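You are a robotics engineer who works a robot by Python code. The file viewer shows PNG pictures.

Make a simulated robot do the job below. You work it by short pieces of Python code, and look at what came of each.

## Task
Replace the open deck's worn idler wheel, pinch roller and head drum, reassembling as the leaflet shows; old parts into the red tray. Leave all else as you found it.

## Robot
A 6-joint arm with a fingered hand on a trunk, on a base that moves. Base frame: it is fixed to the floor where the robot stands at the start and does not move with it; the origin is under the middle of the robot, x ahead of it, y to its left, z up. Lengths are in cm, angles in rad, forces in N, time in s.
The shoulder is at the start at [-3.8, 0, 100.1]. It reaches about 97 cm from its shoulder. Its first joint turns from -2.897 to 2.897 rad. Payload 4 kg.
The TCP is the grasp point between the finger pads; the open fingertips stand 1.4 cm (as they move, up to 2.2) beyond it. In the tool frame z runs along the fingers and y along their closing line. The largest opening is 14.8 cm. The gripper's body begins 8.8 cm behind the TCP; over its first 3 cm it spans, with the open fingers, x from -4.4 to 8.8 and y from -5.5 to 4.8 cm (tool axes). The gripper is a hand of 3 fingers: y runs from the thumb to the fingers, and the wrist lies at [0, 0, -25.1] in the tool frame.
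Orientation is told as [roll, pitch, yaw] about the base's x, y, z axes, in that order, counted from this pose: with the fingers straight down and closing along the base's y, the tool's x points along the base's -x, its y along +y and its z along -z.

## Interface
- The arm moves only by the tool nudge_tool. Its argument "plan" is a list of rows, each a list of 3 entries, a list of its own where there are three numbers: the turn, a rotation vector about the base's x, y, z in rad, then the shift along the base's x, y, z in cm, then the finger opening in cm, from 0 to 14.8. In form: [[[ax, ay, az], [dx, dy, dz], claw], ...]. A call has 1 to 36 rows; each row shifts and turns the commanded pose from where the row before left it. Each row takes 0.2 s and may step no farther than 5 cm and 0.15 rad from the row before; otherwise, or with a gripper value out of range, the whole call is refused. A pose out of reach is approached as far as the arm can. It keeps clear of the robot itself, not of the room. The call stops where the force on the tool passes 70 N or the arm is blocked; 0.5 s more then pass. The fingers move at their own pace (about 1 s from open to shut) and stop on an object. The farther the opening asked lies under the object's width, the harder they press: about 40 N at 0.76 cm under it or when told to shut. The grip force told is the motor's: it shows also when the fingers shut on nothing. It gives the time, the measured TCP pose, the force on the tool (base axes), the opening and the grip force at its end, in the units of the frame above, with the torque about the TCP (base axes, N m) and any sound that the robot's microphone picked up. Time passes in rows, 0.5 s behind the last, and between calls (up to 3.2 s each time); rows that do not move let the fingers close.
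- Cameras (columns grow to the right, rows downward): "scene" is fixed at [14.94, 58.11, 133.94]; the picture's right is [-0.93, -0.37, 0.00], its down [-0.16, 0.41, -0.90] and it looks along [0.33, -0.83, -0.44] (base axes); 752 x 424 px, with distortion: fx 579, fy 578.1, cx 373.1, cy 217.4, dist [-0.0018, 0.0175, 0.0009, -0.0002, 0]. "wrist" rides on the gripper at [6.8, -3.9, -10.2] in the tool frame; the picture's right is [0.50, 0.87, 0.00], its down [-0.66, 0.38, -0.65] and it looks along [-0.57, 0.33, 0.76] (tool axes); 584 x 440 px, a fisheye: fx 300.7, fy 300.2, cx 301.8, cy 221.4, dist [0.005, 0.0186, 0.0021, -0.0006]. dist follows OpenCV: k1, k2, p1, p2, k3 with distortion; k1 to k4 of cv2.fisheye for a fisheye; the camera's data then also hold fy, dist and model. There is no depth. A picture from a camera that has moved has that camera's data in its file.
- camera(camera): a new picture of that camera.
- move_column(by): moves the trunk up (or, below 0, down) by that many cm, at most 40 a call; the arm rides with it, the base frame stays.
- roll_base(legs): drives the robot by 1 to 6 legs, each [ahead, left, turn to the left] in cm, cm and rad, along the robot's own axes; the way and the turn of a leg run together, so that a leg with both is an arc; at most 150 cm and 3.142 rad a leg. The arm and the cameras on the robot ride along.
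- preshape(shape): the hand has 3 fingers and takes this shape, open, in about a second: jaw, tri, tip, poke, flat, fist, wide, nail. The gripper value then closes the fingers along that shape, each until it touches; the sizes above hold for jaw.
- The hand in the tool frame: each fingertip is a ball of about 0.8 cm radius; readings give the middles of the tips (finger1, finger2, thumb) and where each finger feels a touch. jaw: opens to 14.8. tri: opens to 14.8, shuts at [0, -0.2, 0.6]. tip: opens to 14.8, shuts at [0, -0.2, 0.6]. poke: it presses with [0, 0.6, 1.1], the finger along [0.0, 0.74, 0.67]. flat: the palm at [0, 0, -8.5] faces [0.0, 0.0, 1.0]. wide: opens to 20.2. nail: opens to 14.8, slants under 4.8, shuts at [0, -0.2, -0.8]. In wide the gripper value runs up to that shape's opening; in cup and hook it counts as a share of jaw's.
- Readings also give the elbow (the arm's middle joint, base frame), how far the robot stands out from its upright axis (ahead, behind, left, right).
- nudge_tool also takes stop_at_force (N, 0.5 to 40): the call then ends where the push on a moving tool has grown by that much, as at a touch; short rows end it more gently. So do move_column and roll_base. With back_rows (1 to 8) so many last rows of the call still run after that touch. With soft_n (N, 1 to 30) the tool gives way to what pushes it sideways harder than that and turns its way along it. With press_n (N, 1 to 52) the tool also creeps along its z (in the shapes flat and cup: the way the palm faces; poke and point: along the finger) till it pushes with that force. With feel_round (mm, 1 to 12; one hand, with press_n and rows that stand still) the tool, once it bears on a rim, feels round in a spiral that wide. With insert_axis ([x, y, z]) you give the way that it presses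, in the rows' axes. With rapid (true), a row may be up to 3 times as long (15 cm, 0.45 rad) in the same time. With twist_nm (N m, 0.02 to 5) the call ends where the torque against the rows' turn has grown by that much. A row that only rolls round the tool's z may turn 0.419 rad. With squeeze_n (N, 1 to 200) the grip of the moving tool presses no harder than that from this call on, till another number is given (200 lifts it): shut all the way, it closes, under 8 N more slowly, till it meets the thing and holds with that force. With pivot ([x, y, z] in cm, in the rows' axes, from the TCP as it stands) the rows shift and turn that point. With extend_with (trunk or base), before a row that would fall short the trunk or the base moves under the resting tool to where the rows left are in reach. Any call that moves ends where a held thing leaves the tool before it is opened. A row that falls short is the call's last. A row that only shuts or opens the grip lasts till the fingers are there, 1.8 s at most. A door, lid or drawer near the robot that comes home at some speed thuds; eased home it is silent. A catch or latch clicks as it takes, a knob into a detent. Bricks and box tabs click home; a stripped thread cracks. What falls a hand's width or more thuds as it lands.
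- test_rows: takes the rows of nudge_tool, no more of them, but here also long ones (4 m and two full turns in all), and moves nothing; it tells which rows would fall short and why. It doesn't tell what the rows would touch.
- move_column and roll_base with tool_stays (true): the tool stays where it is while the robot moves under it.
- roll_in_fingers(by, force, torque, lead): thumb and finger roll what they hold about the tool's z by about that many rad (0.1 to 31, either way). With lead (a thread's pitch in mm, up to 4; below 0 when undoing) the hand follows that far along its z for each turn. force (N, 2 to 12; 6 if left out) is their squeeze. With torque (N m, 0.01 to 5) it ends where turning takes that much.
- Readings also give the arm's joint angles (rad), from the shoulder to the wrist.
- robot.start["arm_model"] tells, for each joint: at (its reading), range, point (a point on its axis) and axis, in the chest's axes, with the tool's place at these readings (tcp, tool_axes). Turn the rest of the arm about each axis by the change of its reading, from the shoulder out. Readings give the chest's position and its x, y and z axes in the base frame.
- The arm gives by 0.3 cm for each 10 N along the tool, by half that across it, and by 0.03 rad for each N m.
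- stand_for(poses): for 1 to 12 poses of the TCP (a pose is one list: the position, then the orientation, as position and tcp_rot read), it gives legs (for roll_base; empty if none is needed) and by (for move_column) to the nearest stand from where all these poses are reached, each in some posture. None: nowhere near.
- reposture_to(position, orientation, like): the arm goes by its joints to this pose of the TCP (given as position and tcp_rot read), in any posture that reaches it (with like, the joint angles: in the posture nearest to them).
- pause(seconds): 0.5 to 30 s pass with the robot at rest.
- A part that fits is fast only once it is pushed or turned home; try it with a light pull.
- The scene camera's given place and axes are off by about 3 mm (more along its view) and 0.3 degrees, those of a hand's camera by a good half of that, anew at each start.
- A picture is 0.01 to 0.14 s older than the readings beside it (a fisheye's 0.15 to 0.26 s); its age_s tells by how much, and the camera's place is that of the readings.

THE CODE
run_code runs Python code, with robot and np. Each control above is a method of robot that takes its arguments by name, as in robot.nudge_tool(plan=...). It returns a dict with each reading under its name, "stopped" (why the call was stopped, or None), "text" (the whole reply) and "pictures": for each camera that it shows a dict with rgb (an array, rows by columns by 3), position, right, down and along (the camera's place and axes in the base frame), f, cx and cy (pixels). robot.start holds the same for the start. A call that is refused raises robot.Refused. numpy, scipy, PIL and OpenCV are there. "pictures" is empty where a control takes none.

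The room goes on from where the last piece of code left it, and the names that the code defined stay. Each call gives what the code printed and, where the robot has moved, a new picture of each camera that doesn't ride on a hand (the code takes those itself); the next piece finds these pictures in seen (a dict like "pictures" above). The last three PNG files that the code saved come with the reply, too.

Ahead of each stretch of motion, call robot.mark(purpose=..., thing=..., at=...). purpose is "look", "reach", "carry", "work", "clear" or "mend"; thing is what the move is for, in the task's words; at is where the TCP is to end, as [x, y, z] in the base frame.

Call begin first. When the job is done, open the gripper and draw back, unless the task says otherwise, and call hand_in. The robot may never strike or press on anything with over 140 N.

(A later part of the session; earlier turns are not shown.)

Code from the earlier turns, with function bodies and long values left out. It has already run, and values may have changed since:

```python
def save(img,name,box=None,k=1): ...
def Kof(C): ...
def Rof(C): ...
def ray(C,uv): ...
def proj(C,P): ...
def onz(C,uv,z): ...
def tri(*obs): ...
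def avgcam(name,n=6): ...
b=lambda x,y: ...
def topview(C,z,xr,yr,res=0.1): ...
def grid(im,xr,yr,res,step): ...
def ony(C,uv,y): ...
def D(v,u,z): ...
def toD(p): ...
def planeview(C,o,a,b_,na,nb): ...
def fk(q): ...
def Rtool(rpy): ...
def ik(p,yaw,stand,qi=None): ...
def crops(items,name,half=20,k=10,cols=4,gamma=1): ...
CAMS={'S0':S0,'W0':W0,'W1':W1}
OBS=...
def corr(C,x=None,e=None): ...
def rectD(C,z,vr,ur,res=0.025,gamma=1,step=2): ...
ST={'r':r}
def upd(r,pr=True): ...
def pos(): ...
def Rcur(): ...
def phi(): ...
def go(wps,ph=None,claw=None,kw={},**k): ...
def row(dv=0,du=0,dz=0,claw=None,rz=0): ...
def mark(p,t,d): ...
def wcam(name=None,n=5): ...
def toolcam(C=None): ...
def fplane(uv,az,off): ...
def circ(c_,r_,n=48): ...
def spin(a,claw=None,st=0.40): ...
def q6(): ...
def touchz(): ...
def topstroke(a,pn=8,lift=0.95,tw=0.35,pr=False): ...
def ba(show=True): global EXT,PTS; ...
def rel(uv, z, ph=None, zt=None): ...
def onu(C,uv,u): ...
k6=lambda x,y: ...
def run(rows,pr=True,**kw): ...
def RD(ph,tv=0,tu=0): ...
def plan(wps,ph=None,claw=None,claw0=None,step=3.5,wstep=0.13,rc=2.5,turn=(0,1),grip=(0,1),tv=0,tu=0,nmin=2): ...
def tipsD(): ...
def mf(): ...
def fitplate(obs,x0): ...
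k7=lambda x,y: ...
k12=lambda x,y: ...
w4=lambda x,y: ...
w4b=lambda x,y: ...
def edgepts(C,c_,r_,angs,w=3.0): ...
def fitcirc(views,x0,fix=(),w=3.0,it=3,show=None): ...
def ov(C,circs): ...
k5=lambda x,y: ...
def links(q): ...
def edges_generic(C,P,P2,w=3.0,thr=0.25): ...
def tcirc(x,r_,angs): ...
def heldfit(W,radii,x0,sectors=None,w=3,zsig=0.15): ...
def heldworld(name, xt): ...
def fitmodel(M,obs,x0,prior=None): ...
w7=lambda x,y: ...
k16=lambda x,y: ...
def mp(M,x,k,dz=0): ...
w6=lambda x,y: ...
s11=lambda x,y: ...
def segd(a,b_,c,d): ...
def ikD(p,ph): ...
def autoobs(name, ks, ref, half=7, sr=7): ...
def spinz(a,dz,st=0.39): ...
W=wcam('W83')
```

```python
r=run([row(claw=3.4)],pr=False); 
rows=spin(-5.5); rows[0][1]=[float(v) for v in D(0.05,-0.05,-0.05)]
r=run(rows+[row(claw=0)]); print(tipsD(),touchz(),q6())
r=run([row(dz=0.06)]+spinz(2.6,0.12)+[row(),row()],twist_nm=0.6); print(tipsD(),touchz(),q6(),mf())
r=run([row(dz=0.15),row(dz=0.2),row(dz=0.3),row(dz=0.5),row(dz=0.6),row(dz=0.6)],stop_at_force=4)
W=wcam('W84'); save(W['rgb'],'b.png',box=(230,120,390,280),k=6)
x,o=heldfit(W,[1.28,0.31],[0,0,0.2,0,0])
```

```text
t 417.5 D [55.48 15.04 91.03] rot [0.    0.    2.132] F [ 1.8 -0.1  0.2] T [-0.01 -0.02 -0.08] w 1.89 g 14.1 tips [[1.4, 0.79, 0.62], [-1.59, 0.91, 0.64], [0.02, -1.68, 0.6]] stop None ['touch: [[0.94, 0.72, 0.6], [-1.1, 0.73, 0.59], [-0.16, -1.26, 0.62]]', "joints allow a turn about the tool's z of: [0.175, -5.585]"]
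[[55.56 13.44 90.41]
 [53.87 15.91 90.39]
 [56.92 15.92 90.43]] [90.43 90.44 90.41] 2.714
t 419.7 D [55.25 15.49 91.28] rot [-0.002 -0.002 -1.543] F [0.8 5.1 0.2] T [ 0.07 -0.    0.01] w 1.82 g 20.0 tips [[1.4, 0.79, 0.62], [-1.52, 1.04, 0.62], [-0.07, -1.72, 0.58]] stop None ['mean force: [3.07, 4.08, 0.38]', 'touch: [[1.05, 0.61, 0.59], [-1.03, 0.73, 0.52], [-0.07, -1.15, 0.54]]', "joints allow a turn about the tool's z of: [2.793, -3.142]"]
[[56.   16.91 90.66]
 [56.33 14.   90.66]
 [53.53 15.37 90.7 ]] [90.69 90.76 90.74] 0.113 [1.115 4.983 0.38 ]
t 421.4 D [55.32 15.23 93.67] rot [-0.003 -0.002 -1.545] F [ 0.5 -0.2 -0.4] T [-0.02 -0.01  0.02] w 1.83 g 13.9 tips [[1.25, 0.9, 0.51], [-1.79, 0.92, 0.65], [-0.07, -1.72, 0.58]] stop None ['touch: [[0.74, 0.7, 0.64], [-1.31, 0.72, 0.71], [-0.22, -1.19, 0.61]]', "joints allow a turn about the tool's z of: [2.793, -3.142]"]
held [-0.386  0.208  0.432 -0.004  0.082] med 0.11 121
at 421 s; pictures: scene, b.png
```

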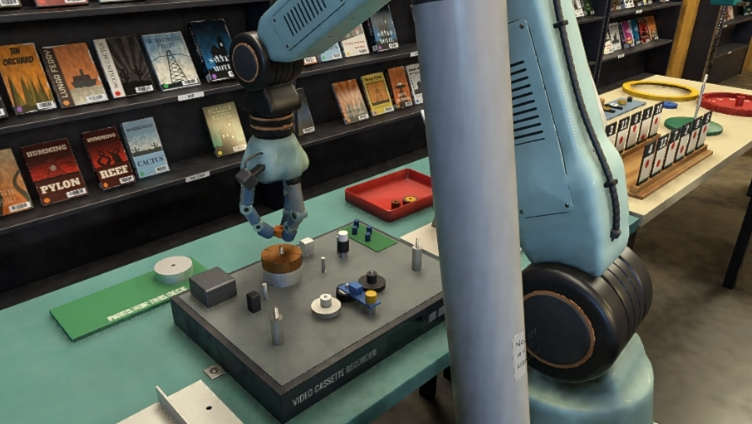

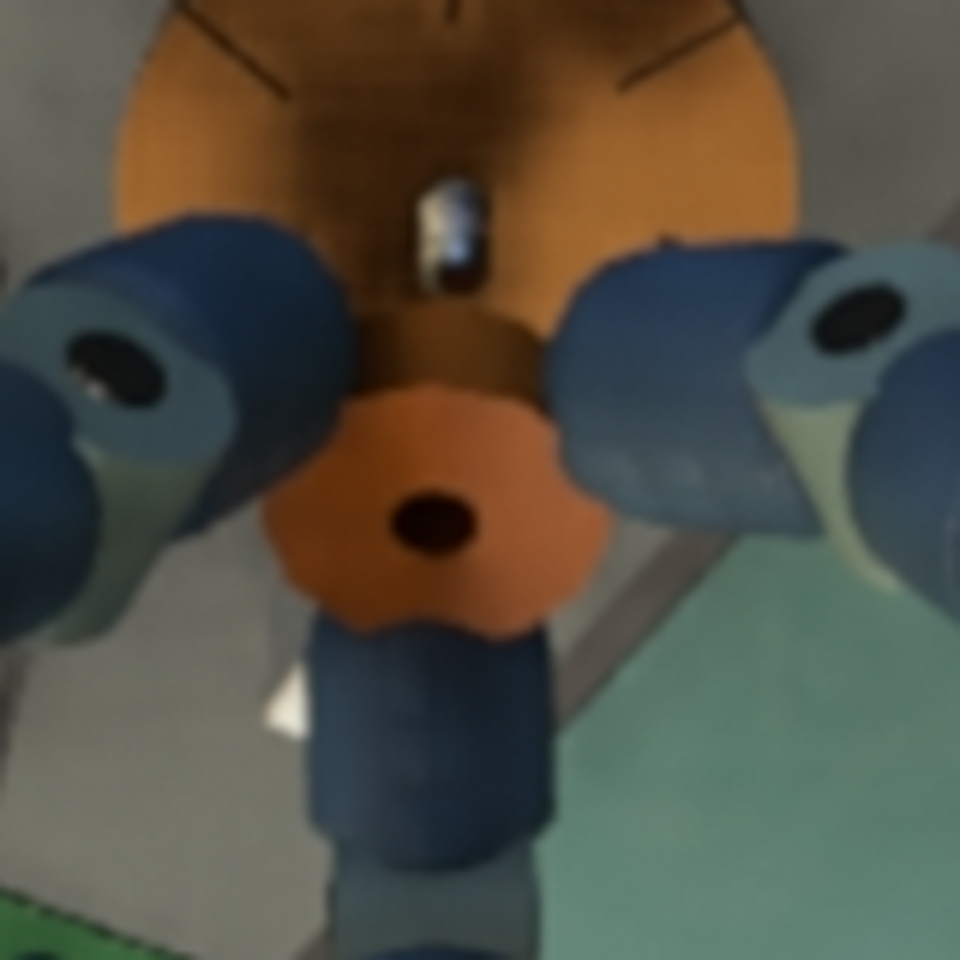

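```python
mark('carry','orange knob',(48.3,2.4,86.7))
r=go([(48.3,2.3,93.4),(48.3,2.3,87.7)],ph=-1.571,step=2.4,rc=2.5)
r=run([row(dz=-0.3) for _ in range(5)],stop_at_force=2.5)
print(tipsD(),touchz())
W=wcam('W85'); save(W['rgb'],'b.png',box=(230,120,390,280),k=6)
x,o=heldfit(W,[1.28,0.31],[-0.2,0.1,0.3,0,0])
```

```text
t 423.9 D [48.31  2.27 87.85] rot [-0.002  0.002 -1.573] F [-0.1  0.7 -0.6] T [ 0.06  0.01 -0.01] w 1.82 g 13.9 tips [[1.36, 0.74, 0.68], [-1.65, 1.04, 0.68], [-0.07, -1.72, 0.58]] stop None ['touch: [[0.98, 0.75, 0.55], [-1.16, 0.7, 0.57], [-0.11, -1.18, 0.63]]', "joints allow a turn about the tool's z of: [3.142, -2.618]"]
t 425.5 D [48.33  2.33 86.56] rot [-0.002  0.002 -1.573] F [-0.6 -0.9  0.9] T [-0.03 -0.    0.01] w 1.8 g 17.6 tips [[1.36, 0.74, 0.68], [-1.42, 1.04, 0.56], [-0.01, -1.55, 0.56]] stop stopped in row 5: the force on the tool changed by as much as was asked; the commanded pose now lies on the row's line, as far along as the tool got ['touch: [[0.9, 0.69, 0.65], [-1.14, 0.72, 0.56], [-0.18, -1.15, 0.53]]', "joints allow a turn about the tool's z of: [3.142, -2.618]", "stopped in row 5: the force on the tool changed by as much as was asked; the commanded pose now lies on the row's line, as far along as the tool got"]
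[[49.07  3.69 85.88]
 [49.36  0.91 86.  ]
 [46.78  2.33 86.  ]] [85.91 86.   86.03]
held [-0.154  0.202  0.348 -0.006  0.003] med 0.11 122
at 426 s; pictures: scene, b.png
```

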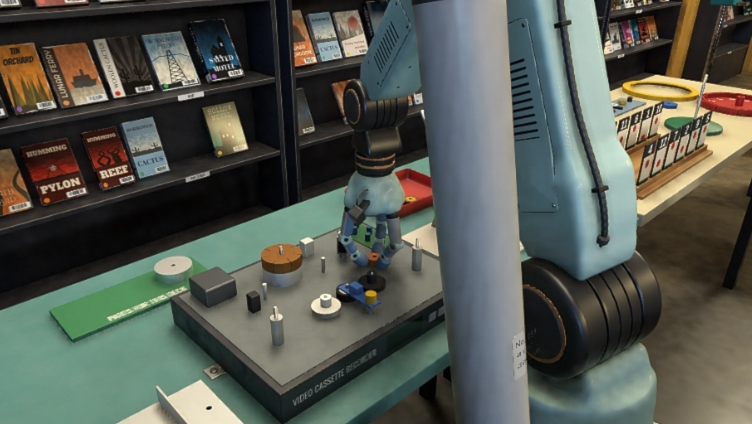

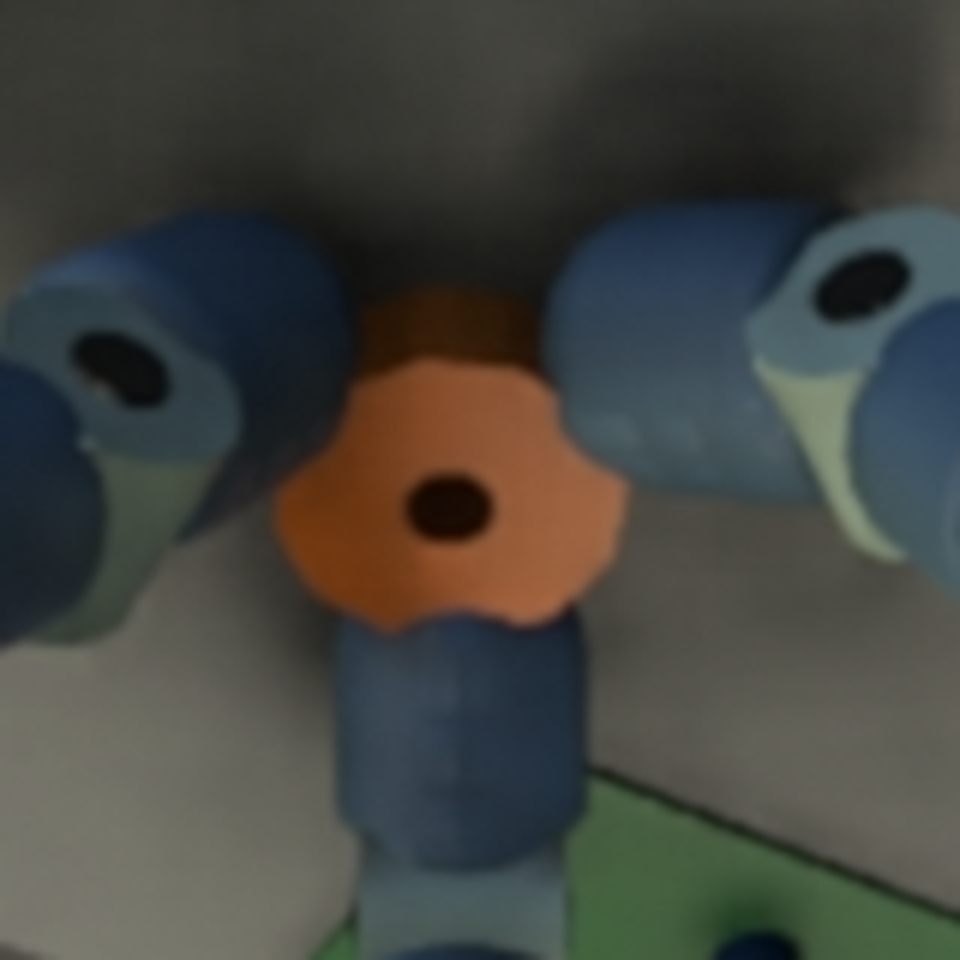

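```python
mark('clear','orange knob',(48.3,2.3,90))
r=run([row(claw=3.4)])
if not r.get('touch') or True:
    mark('reach','old head drum',(55.35,15.47,89.25))
    c=ST['cmd']
    r=go([(c[0],c[1],93.2),(55.4,15.42,93.6),(55.4,15.42,91.9)],ph=-2.36,claw=7.6,step=2.5,rc=2,turn=(0.27,0.9),grip=(0.27,0.7))
W=wcam('W86'); save(W['rgb'],'a.png',k=2)
Sn=avgcam('scene',6); CAMS['S15']=Sn; save(Sn['rgb'],'c.png',box=(240,200,440,340),k=6)
```

```text
t 426.6 D [48.33  2.32 86.56] rot [-0.002  0.002 -1.573] F [0.9 0.1 0.1] T [0.04 0.04 0.02] w 3.47 g 0.1 tips [[2.22, 1.23, 0.55], [-2.2, 1.31, 0.55], [-0.02, -2.55, 0.59]] stop None ['mean force: [-0.1, 0.2, 0.17]', "joints allow a turn about the tool's z of: [3.142, -2.618]"]
t 429.4 D [55.36 15.37 91.96] rot [ 0.001 -0.002 -2.357] F [-0.4  0.1  0. ] T [ 0.03  0.   -0.02] w 7.42 g 0.0 tips [[3.87, 2.27, 0.57], [-3.92, 2.37, 0.63], [0.09, -4.53, 0.56]] stop None ["joints allow a turn about the tool's z of: [2.094, -3.84]"]
at 429 s; pictures: scene, a.png, c.png
```

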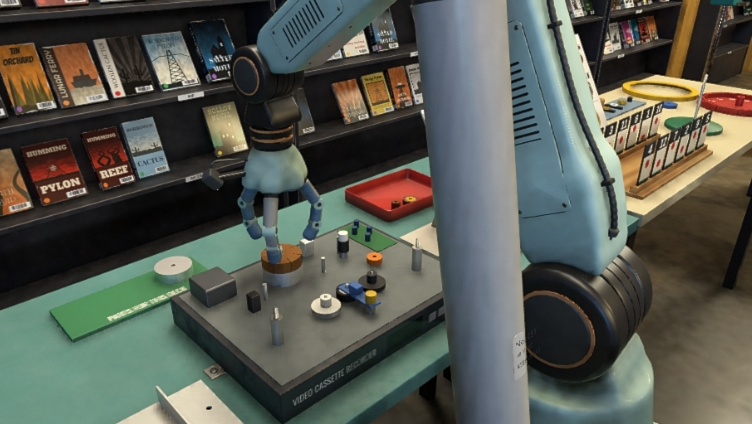

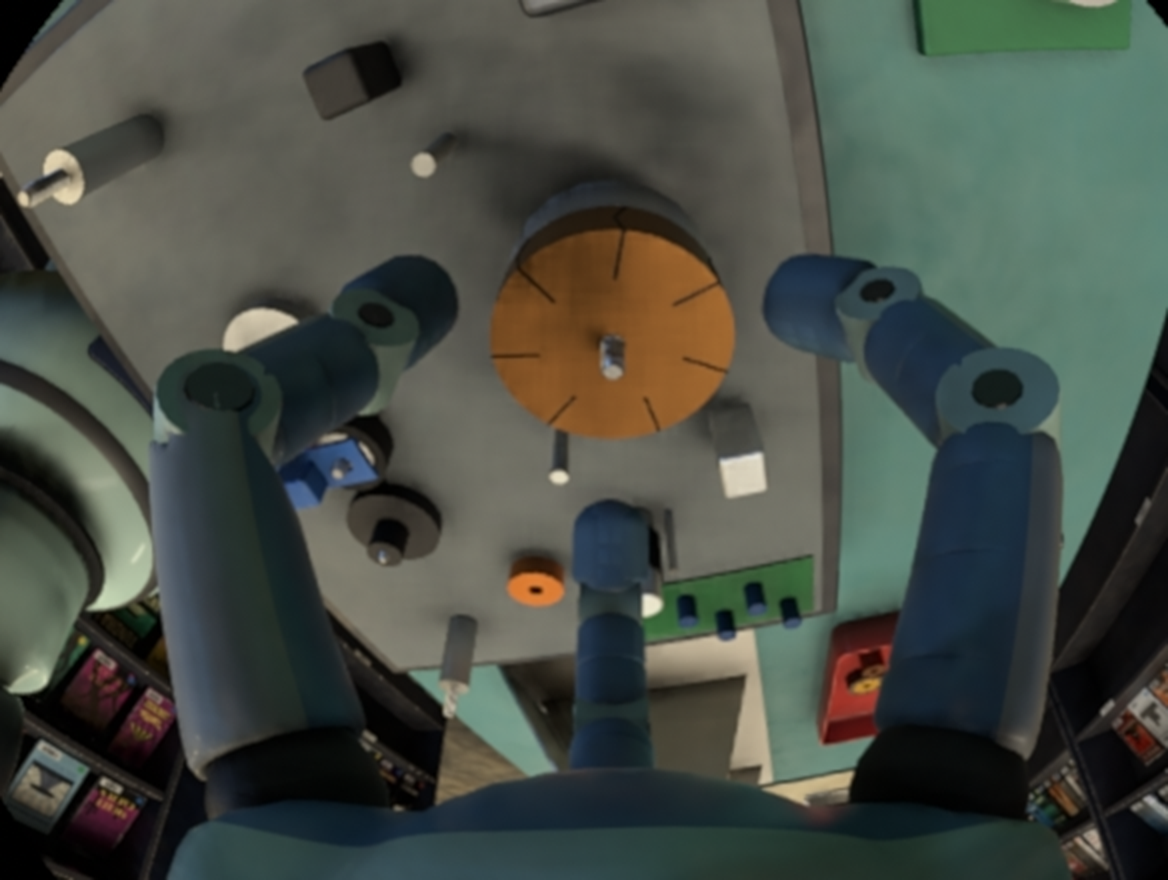

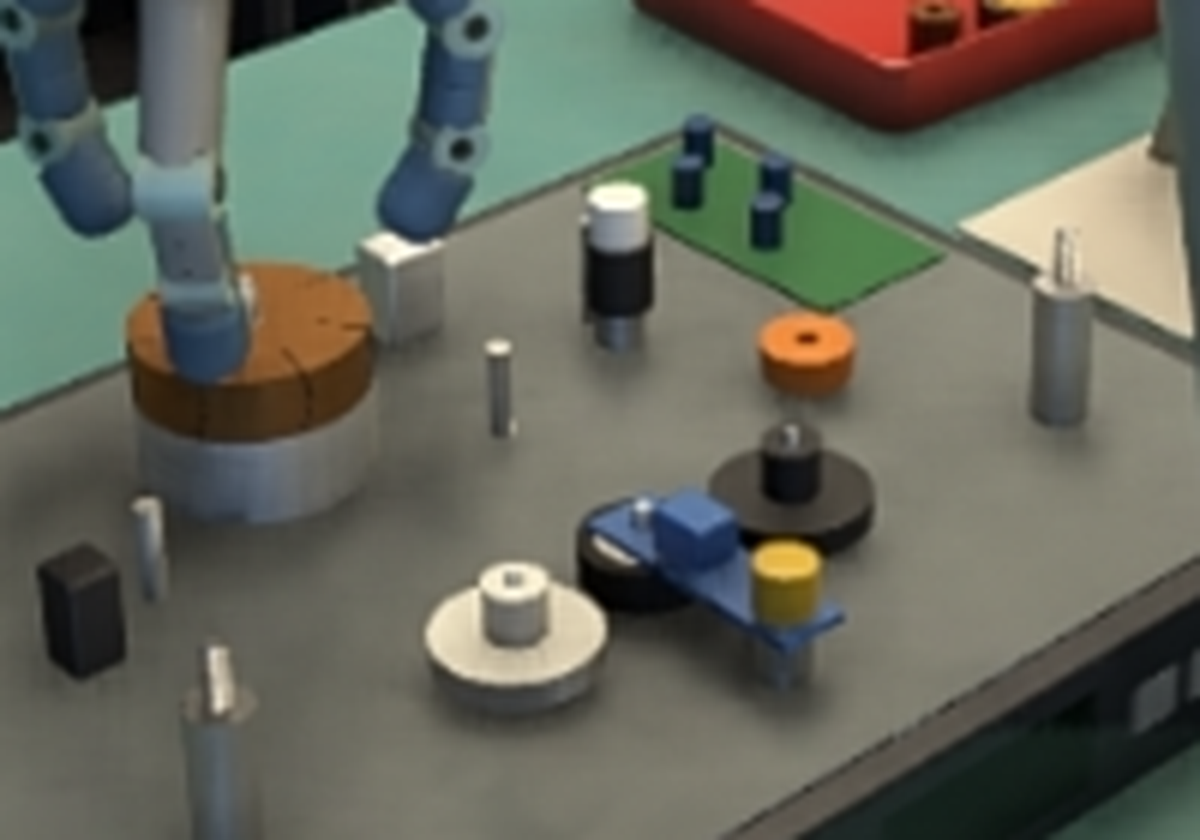

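```python
s6=lambda x,y:(240+x/6-.417,200+y/6-.417)
OBS['S15']={'knobP':s6(807,338),'pinL':s6(147,504),'pinR':s6(498,347)}
OBS['W86']={'pinL':b(424,165),'pinR':b(559,477),'knobP':b(535,590),'nutL':b(24,198),'hubR':b(382,557),'dstud':b(612,372)}
ba()
Cw=corr(W,e=EXT['W86'])
xd=fitcirc([(Cw,(0,360))],[55.35,15.47,89.28,3.1],fix=(3,))
print(heldworld('W86',[0,0,0]),ST['cmd'])
```

```text
S0 0.29 nutL; W0 0.25 knob; W1 0.24 wcap; W2 0.56 wcap; W3 0.02 nutL; W5 0.03 nutL; W8 0.07 nutR; W9 0.06 nutR; W10 0.07 nutR; W12 0.12 wcap; W23 0.33 hubL; S3 0.47 ycap; W28 0.38 blk; S4 0.07 ycapP; W24 0.5 hubL; W27 0.07 ycapP; W35 0.54 boss; W36 0.38 ipin; S6 0.23 boss; W40 0.08 nidler; W43 0.31 pinR; W48 0.5 boss; W50 0.12 hubL; W52 0.5 wcap; W53 0.4 knob; W59 0.45 pinR; W64 0.44 knob; S11 0.53 hubR; W63 0.09 pinR; W69 0.05 ndrum; W72 0.35 wcapP; W67 0.43 hubR; W66 0.68 wcapP; W74 0.38 wcapP; W76 0.38 pinR; W77 0.3 pinR; W79 0.52 nutL; S15 0.31 pinL; W86 0.59 hubR; 
 {'s': array([-0.005, -0.07 ,  0.425,  0.001,  0.003,  0.006]), 'w': array([-0.105, -0.071, -0.074,  0.003,  0.001, -0.002])}
blk [42.11 11.98 88.21]; boss [39.08 11.93 86.57]; capst [54.89  4.44 88.27]; holeL [43.53 16.41 89.24]; holeR [43.53  7.43 89.25]; hubL [43.51 16.43 87.81]; hubR [43.55  7.44 87.8 ]; ipin [44.05 11.95 87.43]; knob [55.32 15.44 90.63]; knobP [48.28  2.3  86.5 ]; ndrum [74.3  24.71 82.67]; nidler [75.59 32.73 82.05]; nroll [70.22 21.31 82.93]; nutL [42.52 25.39 90.65]; nutR [42.58 -1.57 90.64]; pinL [52.03 20.93 87.74]; pinR [52.02  9.96 87.68]; ppin [39.07 11.91 87.78]; rpost [53.52  4.43 89.17]; wcap [53.56  4.41 89.53]; wcapP [48.26  2.22 86.28]; ycap [39.03 12.03 88.33]; ycapP [38.71 20.37 86.31]; 
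circle [55.32 15.46 89.29  3.1 ] med res 0.1 58
[55.182 15.636 92.155] [55.389 15.408 91.915]
at 429 s; pictures: none, as the robot has not moved
```

```python
dz=89.15-ST['cmd'][2]
r=run([row(0.1,-0.13,dz*0.35),row(dz=dz*0.3),row(dz=dz*0.22),row(dz=dz*0.13)],stop_at_force=4)
if not r['stopped']:
    r=run([row(claw=0),row(claw=0),row(claw=0)],squeeze_n=14); print(tipsD(),touchz(),mf(),ST['cmd'])
    W=wcam('W87'); save(W['rgb'],'a.png',box=(184,90,424,290),k=4)
    x87,o=heldfit(W,[3.1],[0,0,0,0,0])
    if r['grip_width']>5:
        mark('carry','old head drum',(55.35,15.45,93))
        r=run([row(dz=0.4),row(dz=0.7),row(dz=0.9),row(dz=1.0),row(dz=1.0)],stop_at_force=10); print(tipsD(),touchz())
        W=wcam('W88'); save(W['rgb'],'b.png',k=2)
        x88,o=heldfit(W,[3.1],[0,0,0,0,0])
```

```text
t 430.9 D [55.51 15.23 89.05] rot [ 0.001 -0.002 -2.357] F [-0.1  0.5 -1.4] T [-0.02 -0.01 -0.01] w 7.42 g 0.0 tips [[3.87, 2.27, 0.57], [-3.92, 2.37, 0.63], [0.09, -4.53, 0.56]] stop None ["joints allow a turn about the tool's z of: [2.094, -3.84]"]
t 432.3 D [55.48 15.26 89.03] rot [ 0.001 -0.002 -2.357] F [-1.3  0.1  0.2] T [ 0.03  0.03 -0.02] w 5.53 g 14.3 tips [[3.05, 1.66, 0.53], [-2.97, 1.81, 0.47], [-0.01, -3.52, 0.61]] stop None ['mean force: [-0.2, 0.19, -0.04]', 'touch: [[2.62, 1.53, 0.5], [-2.63, 1.58, 0.49], [-0.05, -2.95, 0.66]]', "joints allow a turn about the tool's z of: [2.094, -3.84]"]
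[[58.81 16.24 88.5 ]
 [54.66 11.88 88.57]
 [52.99 17.75 88.42]] [88.53 88.55 88.37] [-0.261  0.091 -0.04 ] [55.491 15.266 89.101]
held [-0.017  0.146  0.035 -0.003 -0.003] med 0.11 67
t 434.4 D [55.4  15.4  93.23] rot [ 0.001 -0.001 -2.357] F [ 0.8  1.  -1.1] T [ 0.01 -0.02 -0.01] w 5.53 g 14.1 tips [[3.05, 1.77, 0.5], [-3.18, 1.81, 0.54], [-0.01, -3.52, 0.61]] stop None ['touch: [[2.62, 1.43, 0.5], [-2.59, 1.51, 0.57], [-0.04, -3.0, 0.58]]', "joints allow a turn about the tool's z of: [2.094, -3.84]"]
[[58.81 16.3  92.73]
 [54.43 11.87 92.69]
 [52.9  17.88 92.62]] [92.73 92.66 92.65]
held [-0.027  0.177  0.044  0.    -0.007] med 0.13 68
at 434 s; pictures: scene, a.png, b.png
```

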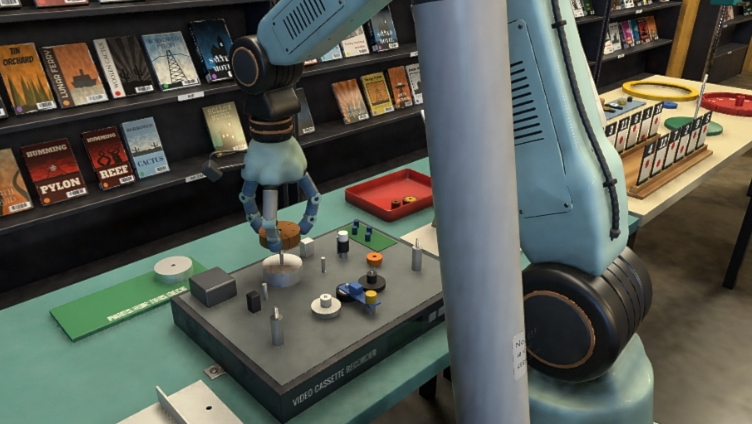

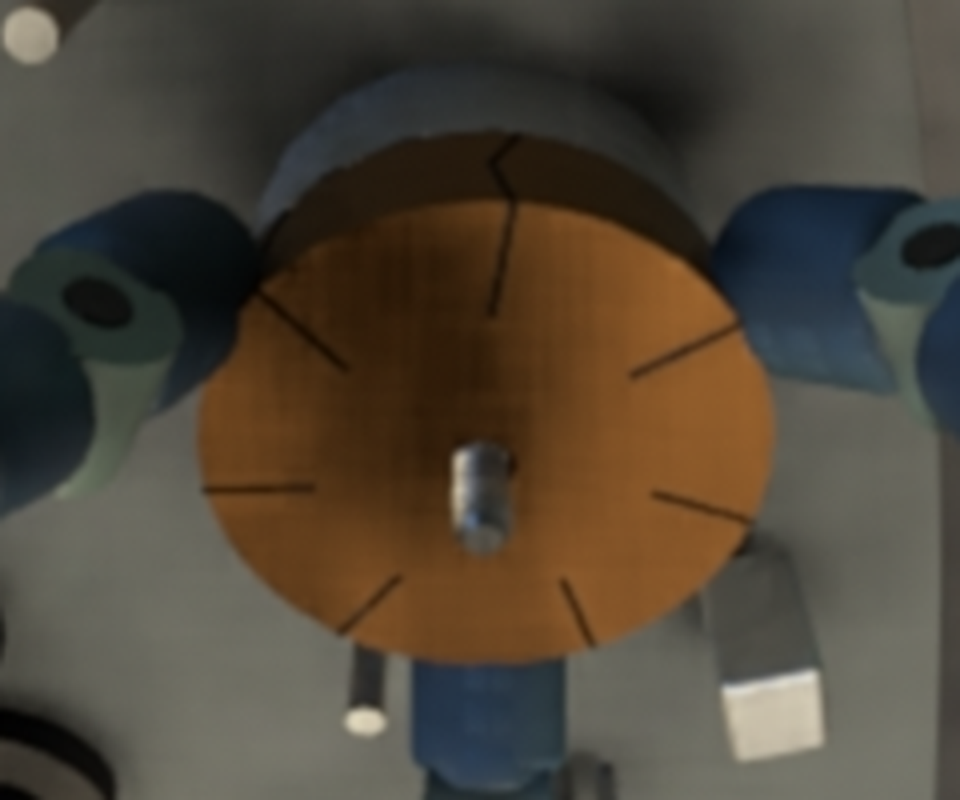

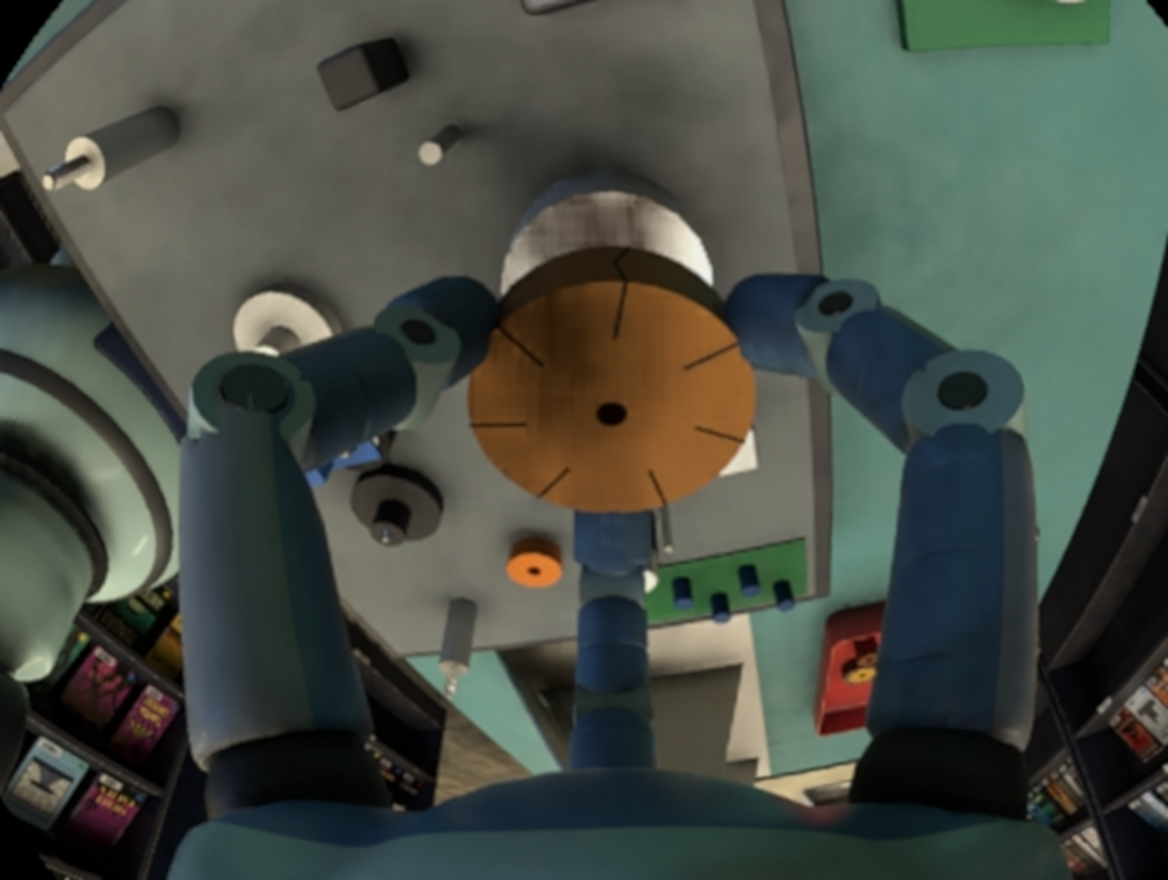

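```python
REFD=dict(cmd=ST['cmd'].copy(),x=x88.copy())
mark('carry','old head drum',(71.6,-22.6,82.2))
r=go([(62,7,94),(71,-12,92.5),(71.6,-22.6,89),(71.6,-22.6,85.2)],ph=-2.36,step=3.5,rc=4)
W=wcam('W89'); save(W['rgb'],'a.png',k=2)
Sn=avgcam('scene',6); save(Sn['rgb'],'c.png',box=(320,130,440,230),k=8)
```

```text
t 437.8 D [ 71.67 -22.49  85.21] rot [ 0.001 -0.001 -2.357] F [-0.1  0.7 -0.7] T [ 0.02 -0.02 -0.03] w 5.51 g 14.5 tips [[2.98, 1.63, 0.47], [-3.0, 1.84, 0.55], [-0.01, -3.52, 0.61]] stop None ['touch: [[2.7, 1.48, 0.5], [-2.59, 1.56, 0.45], [0.05, -2.95, 0.56]]', "joints allow a turn about the tool's z of: [2.618, -3.142]"]
at 438 s; pictures: scene, a.png, c.png
```

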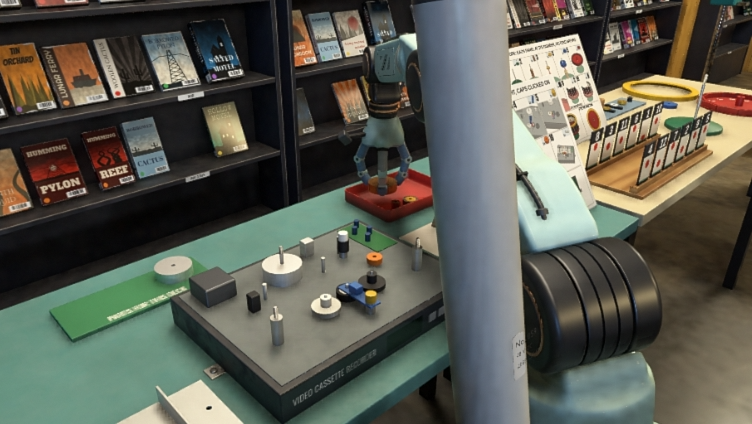

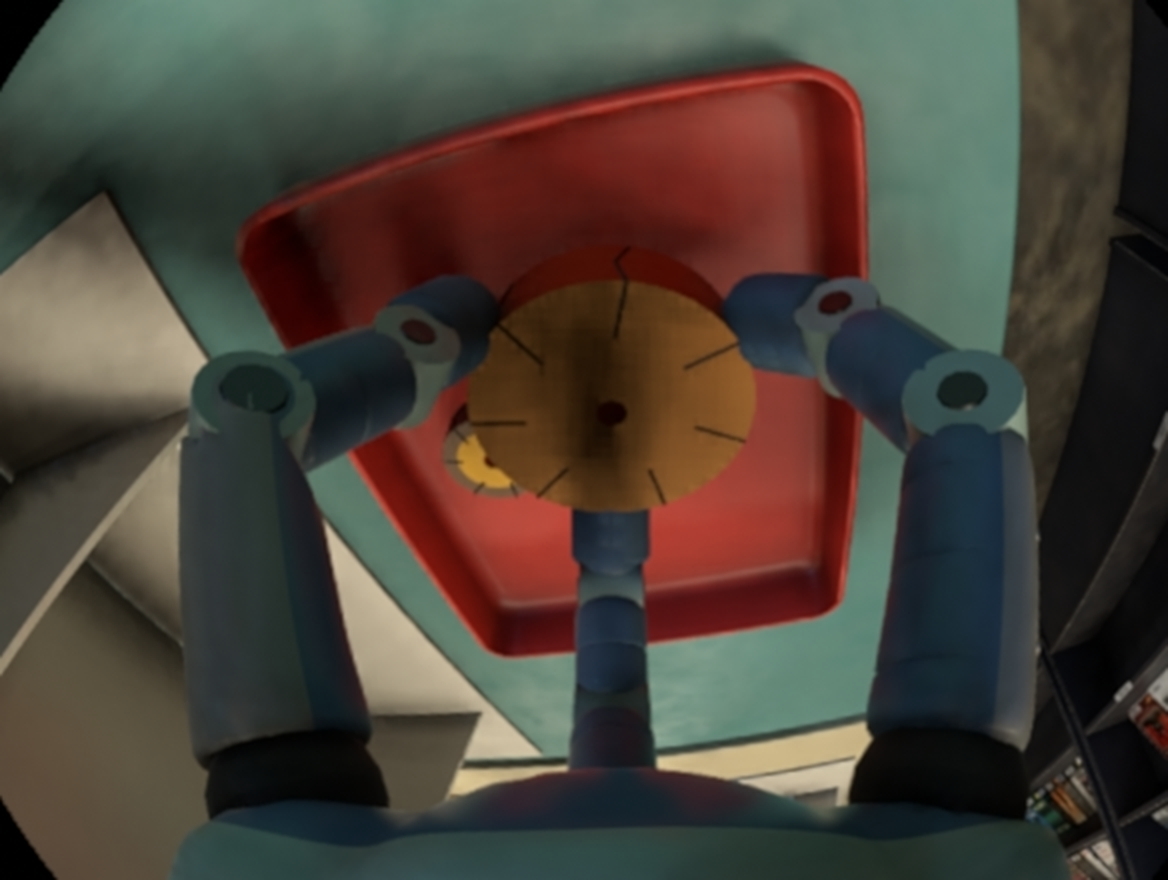

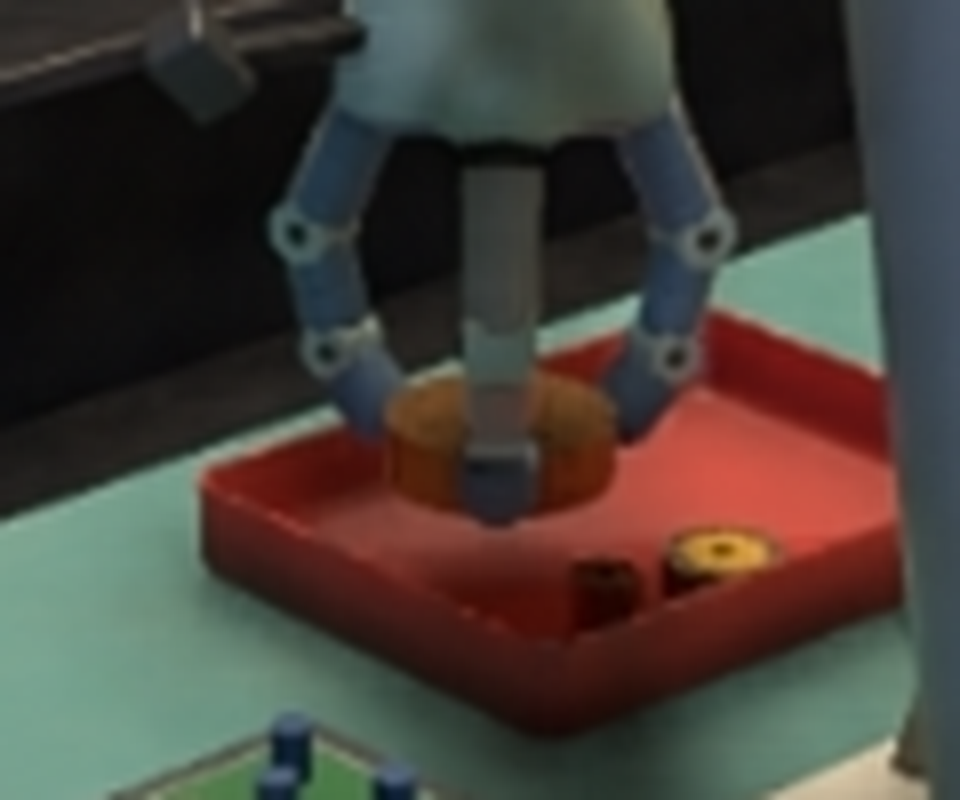

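```python
C=corr(W); print([toD(onz(C,b(*p),83)).round(1) for p in [(862,150),(862,420),(500,128)]])
r=run([row(dz=-0.8),row(dz=-0.7),row(dz=-0.5)]+[row(dz=-0.3) for _ in range(6)],stop_at_force=3.5)
print(tipsD())
if r['stopped'] and pos()[2]<82.6:
    mark('clear','old head drum',(71.6,-22.6,88))
    r=run([row(claw=6.9)]); print(tipsD())
W=wcam('W90'); save(W['rgb'],'a.png',k=2)
```

```text
[array([ 78.3, -18.5,  83. ]), array([ 78. , -26.1,  83. ]), array([ 71. , -16.4,  83. ])]
t 440.3 D [ 71.53 -22.79  82.1 ] rot [ 0.001 -0.001 -2.357] F [ 0.4 -0.1  1.6] T [0.02 0.02 0.01] w 5.51 g 13.7 tips [[2.98, 1.63, 0.47], [-3.0, 1.84, 0.55], [-0.01, -3.52, 0.61]] stop stopped in row 9: the force on the tool changed by as much as was asked; the commanded pose now lies on the row's line, as far along as the tool got ['touch: [[2.56, 1.51, 0.55], [-2.56, 1.57, 0.46], [0.05, -2.97, 0.62]]', "joints allow a turn about the tool's z of: [2.618, -3.142]", "stopped in row 9: the force on the tool changed by as much as was asked; the commanded pose now lies on the row's line, as far along as the tool got"]
[[ 74.79 -21.84  81.63]
 [ 70.71 -26.22  81.55]
 [ 69.04 -20.31  81.49]]
t 441.3 D [ 71.55 -22.8   82.06] rot [ 0.001 -0.001 -2.357] F [ 0.1  0.8 -0.3] T [-0.    0.03  0.  ] w 6.91 g 0.0 tips [[3.74, 2.1, 0.51], [-3.54, 2.04, 0.6], [0.0, -4.29, 0.56]] stop None ['mean force: [-0.07, -0.08, 0.61]', "joints allow a turn about the tool's z of: [2.618, -3.142]"]
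[[ 75.68 -21.64  81.55]
 [ 70.48 -26.74  81.47]
 [ 68.51 -19.76  81.5 ]]
at 441 s; pictures: scene, a.png
```

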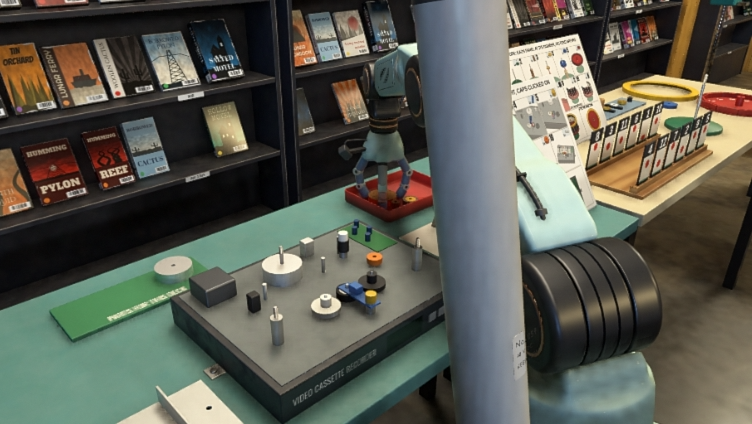

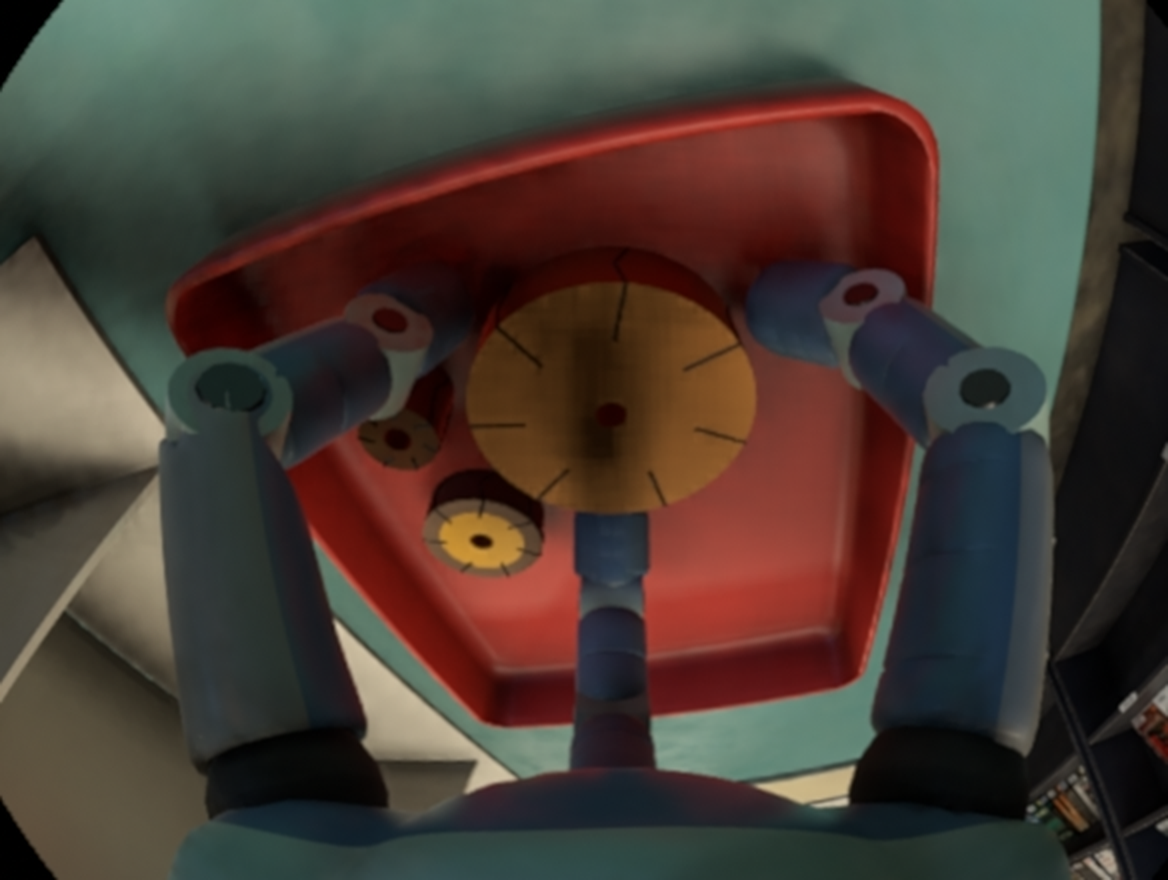

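```python
mark('reach','new head drum',(74.3,24.72,82.55))
c=ST['cmd']
r=go([(c[0],c[1],89.5),(72,-10,91.5),(74.38,24.66,90.5),(74.38,24.66,85.0)],ph=-2.36,claw=7.6,step=4,rc=4,grip=(0.2,0.5))
W=wcam('W91'); save(W['rgb'],'a.png',k=2)
x,o=heldfit(W,[3.1],[0,0,2.6,0,0],w=6); print(toD(Rtool(r['tcp_rot'])@x[:3]))
crops([(W,(304,170),'',o)],'b.png',half=80,k=5,cols=1)
```

```text
t 445.2 D [74.4  24.55 84.95] rot [ 0.003  0.006 -2.366] F [0.6 0.4 0. ] T [ 0.04 -0.05 -0.01] w 7.59 g 0.2 tips [[4.05, 2.3, 0.52], [-3.93, 2.21, 0.61], [-0.06, -4.53, 0.64]] stop None ["joints allow a turn about the tool's z of: [1.92, -4.014]"]
held [-0.092  0.105  2.372  0.002 -0.002] med 0.09 73
[ 0.023 -0.135 -2.372]
at 445 s; pictures: scene, a.png, b.png
```

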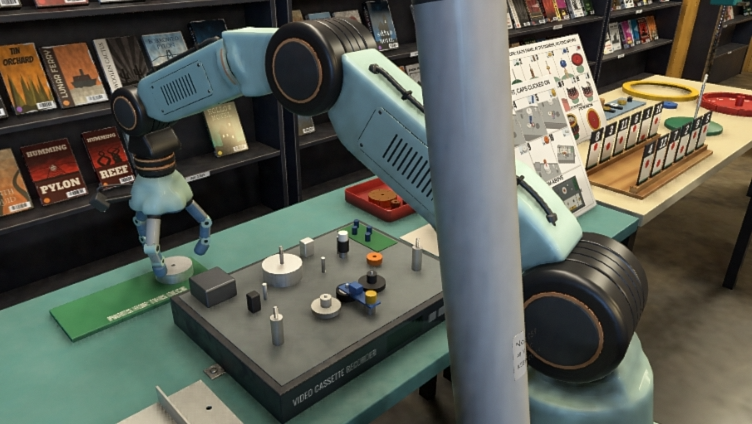

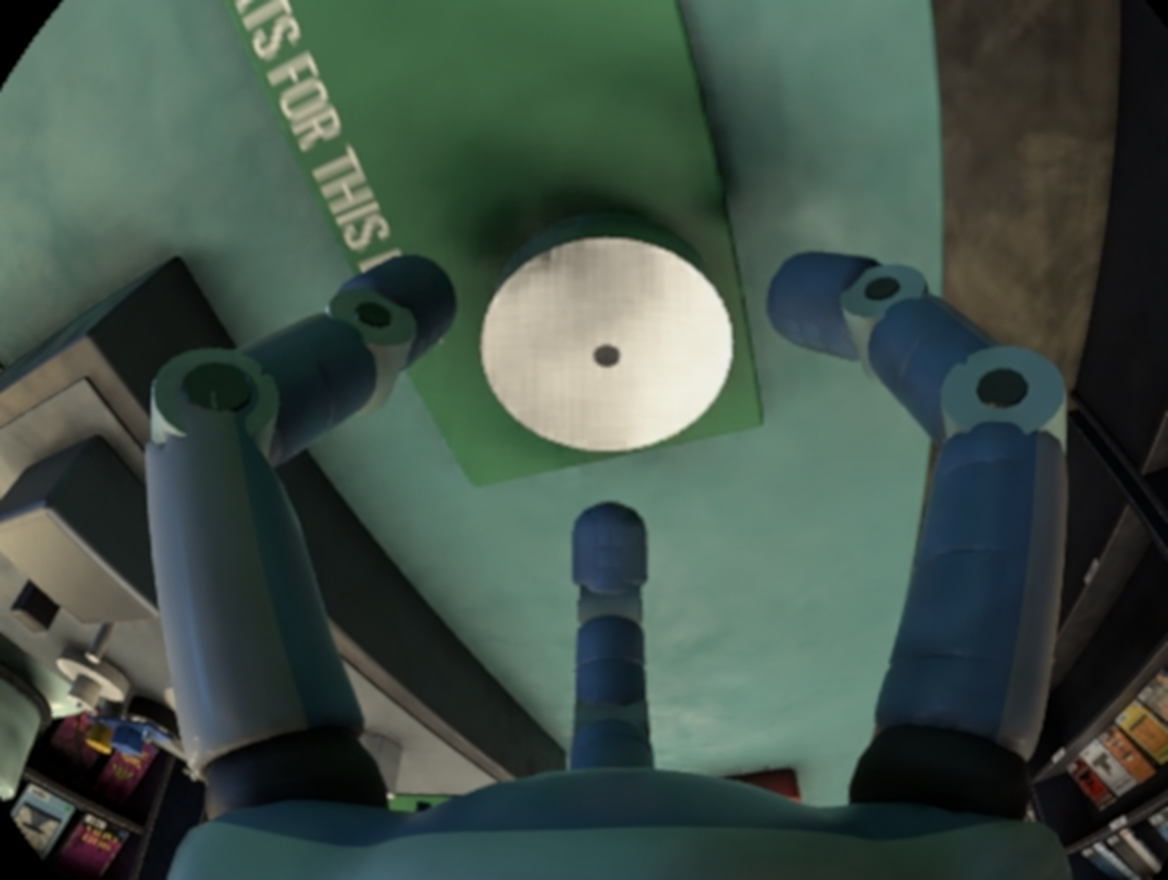

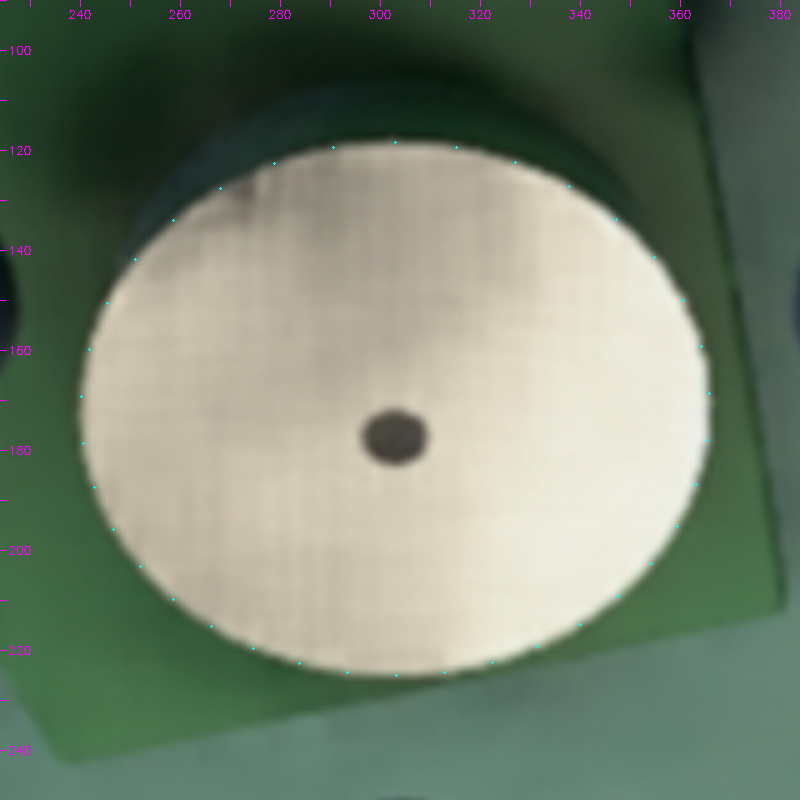

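```python
dz=82.6-ST['cmd'][2]
r=run([row(0.0,-0.05,dz*0.35),row(dz=dz*0.3),row(dz=dz*0.22),row(dz=dz*0.13)],stop_at_force=4)
if not r['stopped']:
    r=run([row(claw=0),row(claw=0)],squeeze_n=16); print(tipsD(),touchz(),mf())
    if r['grip_width']>5:
        mark('carry','new head drum',(55.35,15.45,89.1))
        c=ST['cmd']; t=REFD['cmd']
        r=go([(c[0],c[1],93.5),(t[0],t[1],95.3),(t[0],t[1],92.9)],ph=-2.36,step=3.0,rc=4.5)
        r=run([row(),row()],pr=False)
        W=wcam('W92'); save(W['rgb'],'a.png',k=2)
        x92,o=heldfit(W,[3.1,0.32],[0,0.1,0,0,0]); print(REFD,ST['cmd'])
```

```text
t 446.6 D [74.44 24.67 82.48] rot [ 0.003  0.006 -2.366] F [ 0.3 -0.3  0. ] T [0.   0.02 0.  ] w 7.59 g 0.1 tips [[4.05, 2.3, 0.52], [-3.93, 2.21, 0.61], [-0.06, -4.53, 0.64]] stop None ["joints allow a turn about the tool's z of: [1.92, -4.014]"]
t 448.1 D [74.46 24.67 82.47] rot [ 0.003  0.007 -2.366] F [ 0.4  0.4 -0.1] T [ 0.03  0.   -0.01] w 5.52 g 16.0 tips [[3.11, 1.74, 0.64], [-3.14, 1.72, 0.48], [-0.12, -3.38, 0.55]] stop None ['mean force: [-0.09, -0.25, 0.24]', 'touch: [[2.65, 1.6, 0.57], [-2.6, 1.63, 0.55], [0.08, -2.87, 0.6]]', "joints allow a turn about the tool's z of: [1.92, -4.014]"]
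[[77.91 25.6  81.86]
 [73.43 21.24 81.97]
 [72.02 27.   81.91]] [81.92 81.91 81.86] [ 0.021 -0.265  0.24 ]
t 451.2 D [55.3  15.39 92.98] rot [-0.004 -0.001 -2.368] F [-0.6  0.1 -0.8] T [-0.01 -0.03 -0.02] w 5.5 g 16.2 tips [[3.0, 1.73, 0.49], [-3.14, 1.72, 0.48], [0.01, -3.42, 0.56]] stop None ['touch: [[2.62, 1.49, 0.55], [-2.78, 1.48, 0.43], [0.02, -2.91, 0.62]]', "joints allow a turn about the tool's z of: [2.094, -3.84]"]
held [-0.014  0.235  0.001 -0.001 -0.004] med 0.11 139
{'cmd': array([55.468, 15.3  , 93.133]), 'x': array([-0.027,  0.177,  0.044,  0.   , -0.007])} [55.398 15.341 92.935]
at 452 s; pictures: scene, a.png
```

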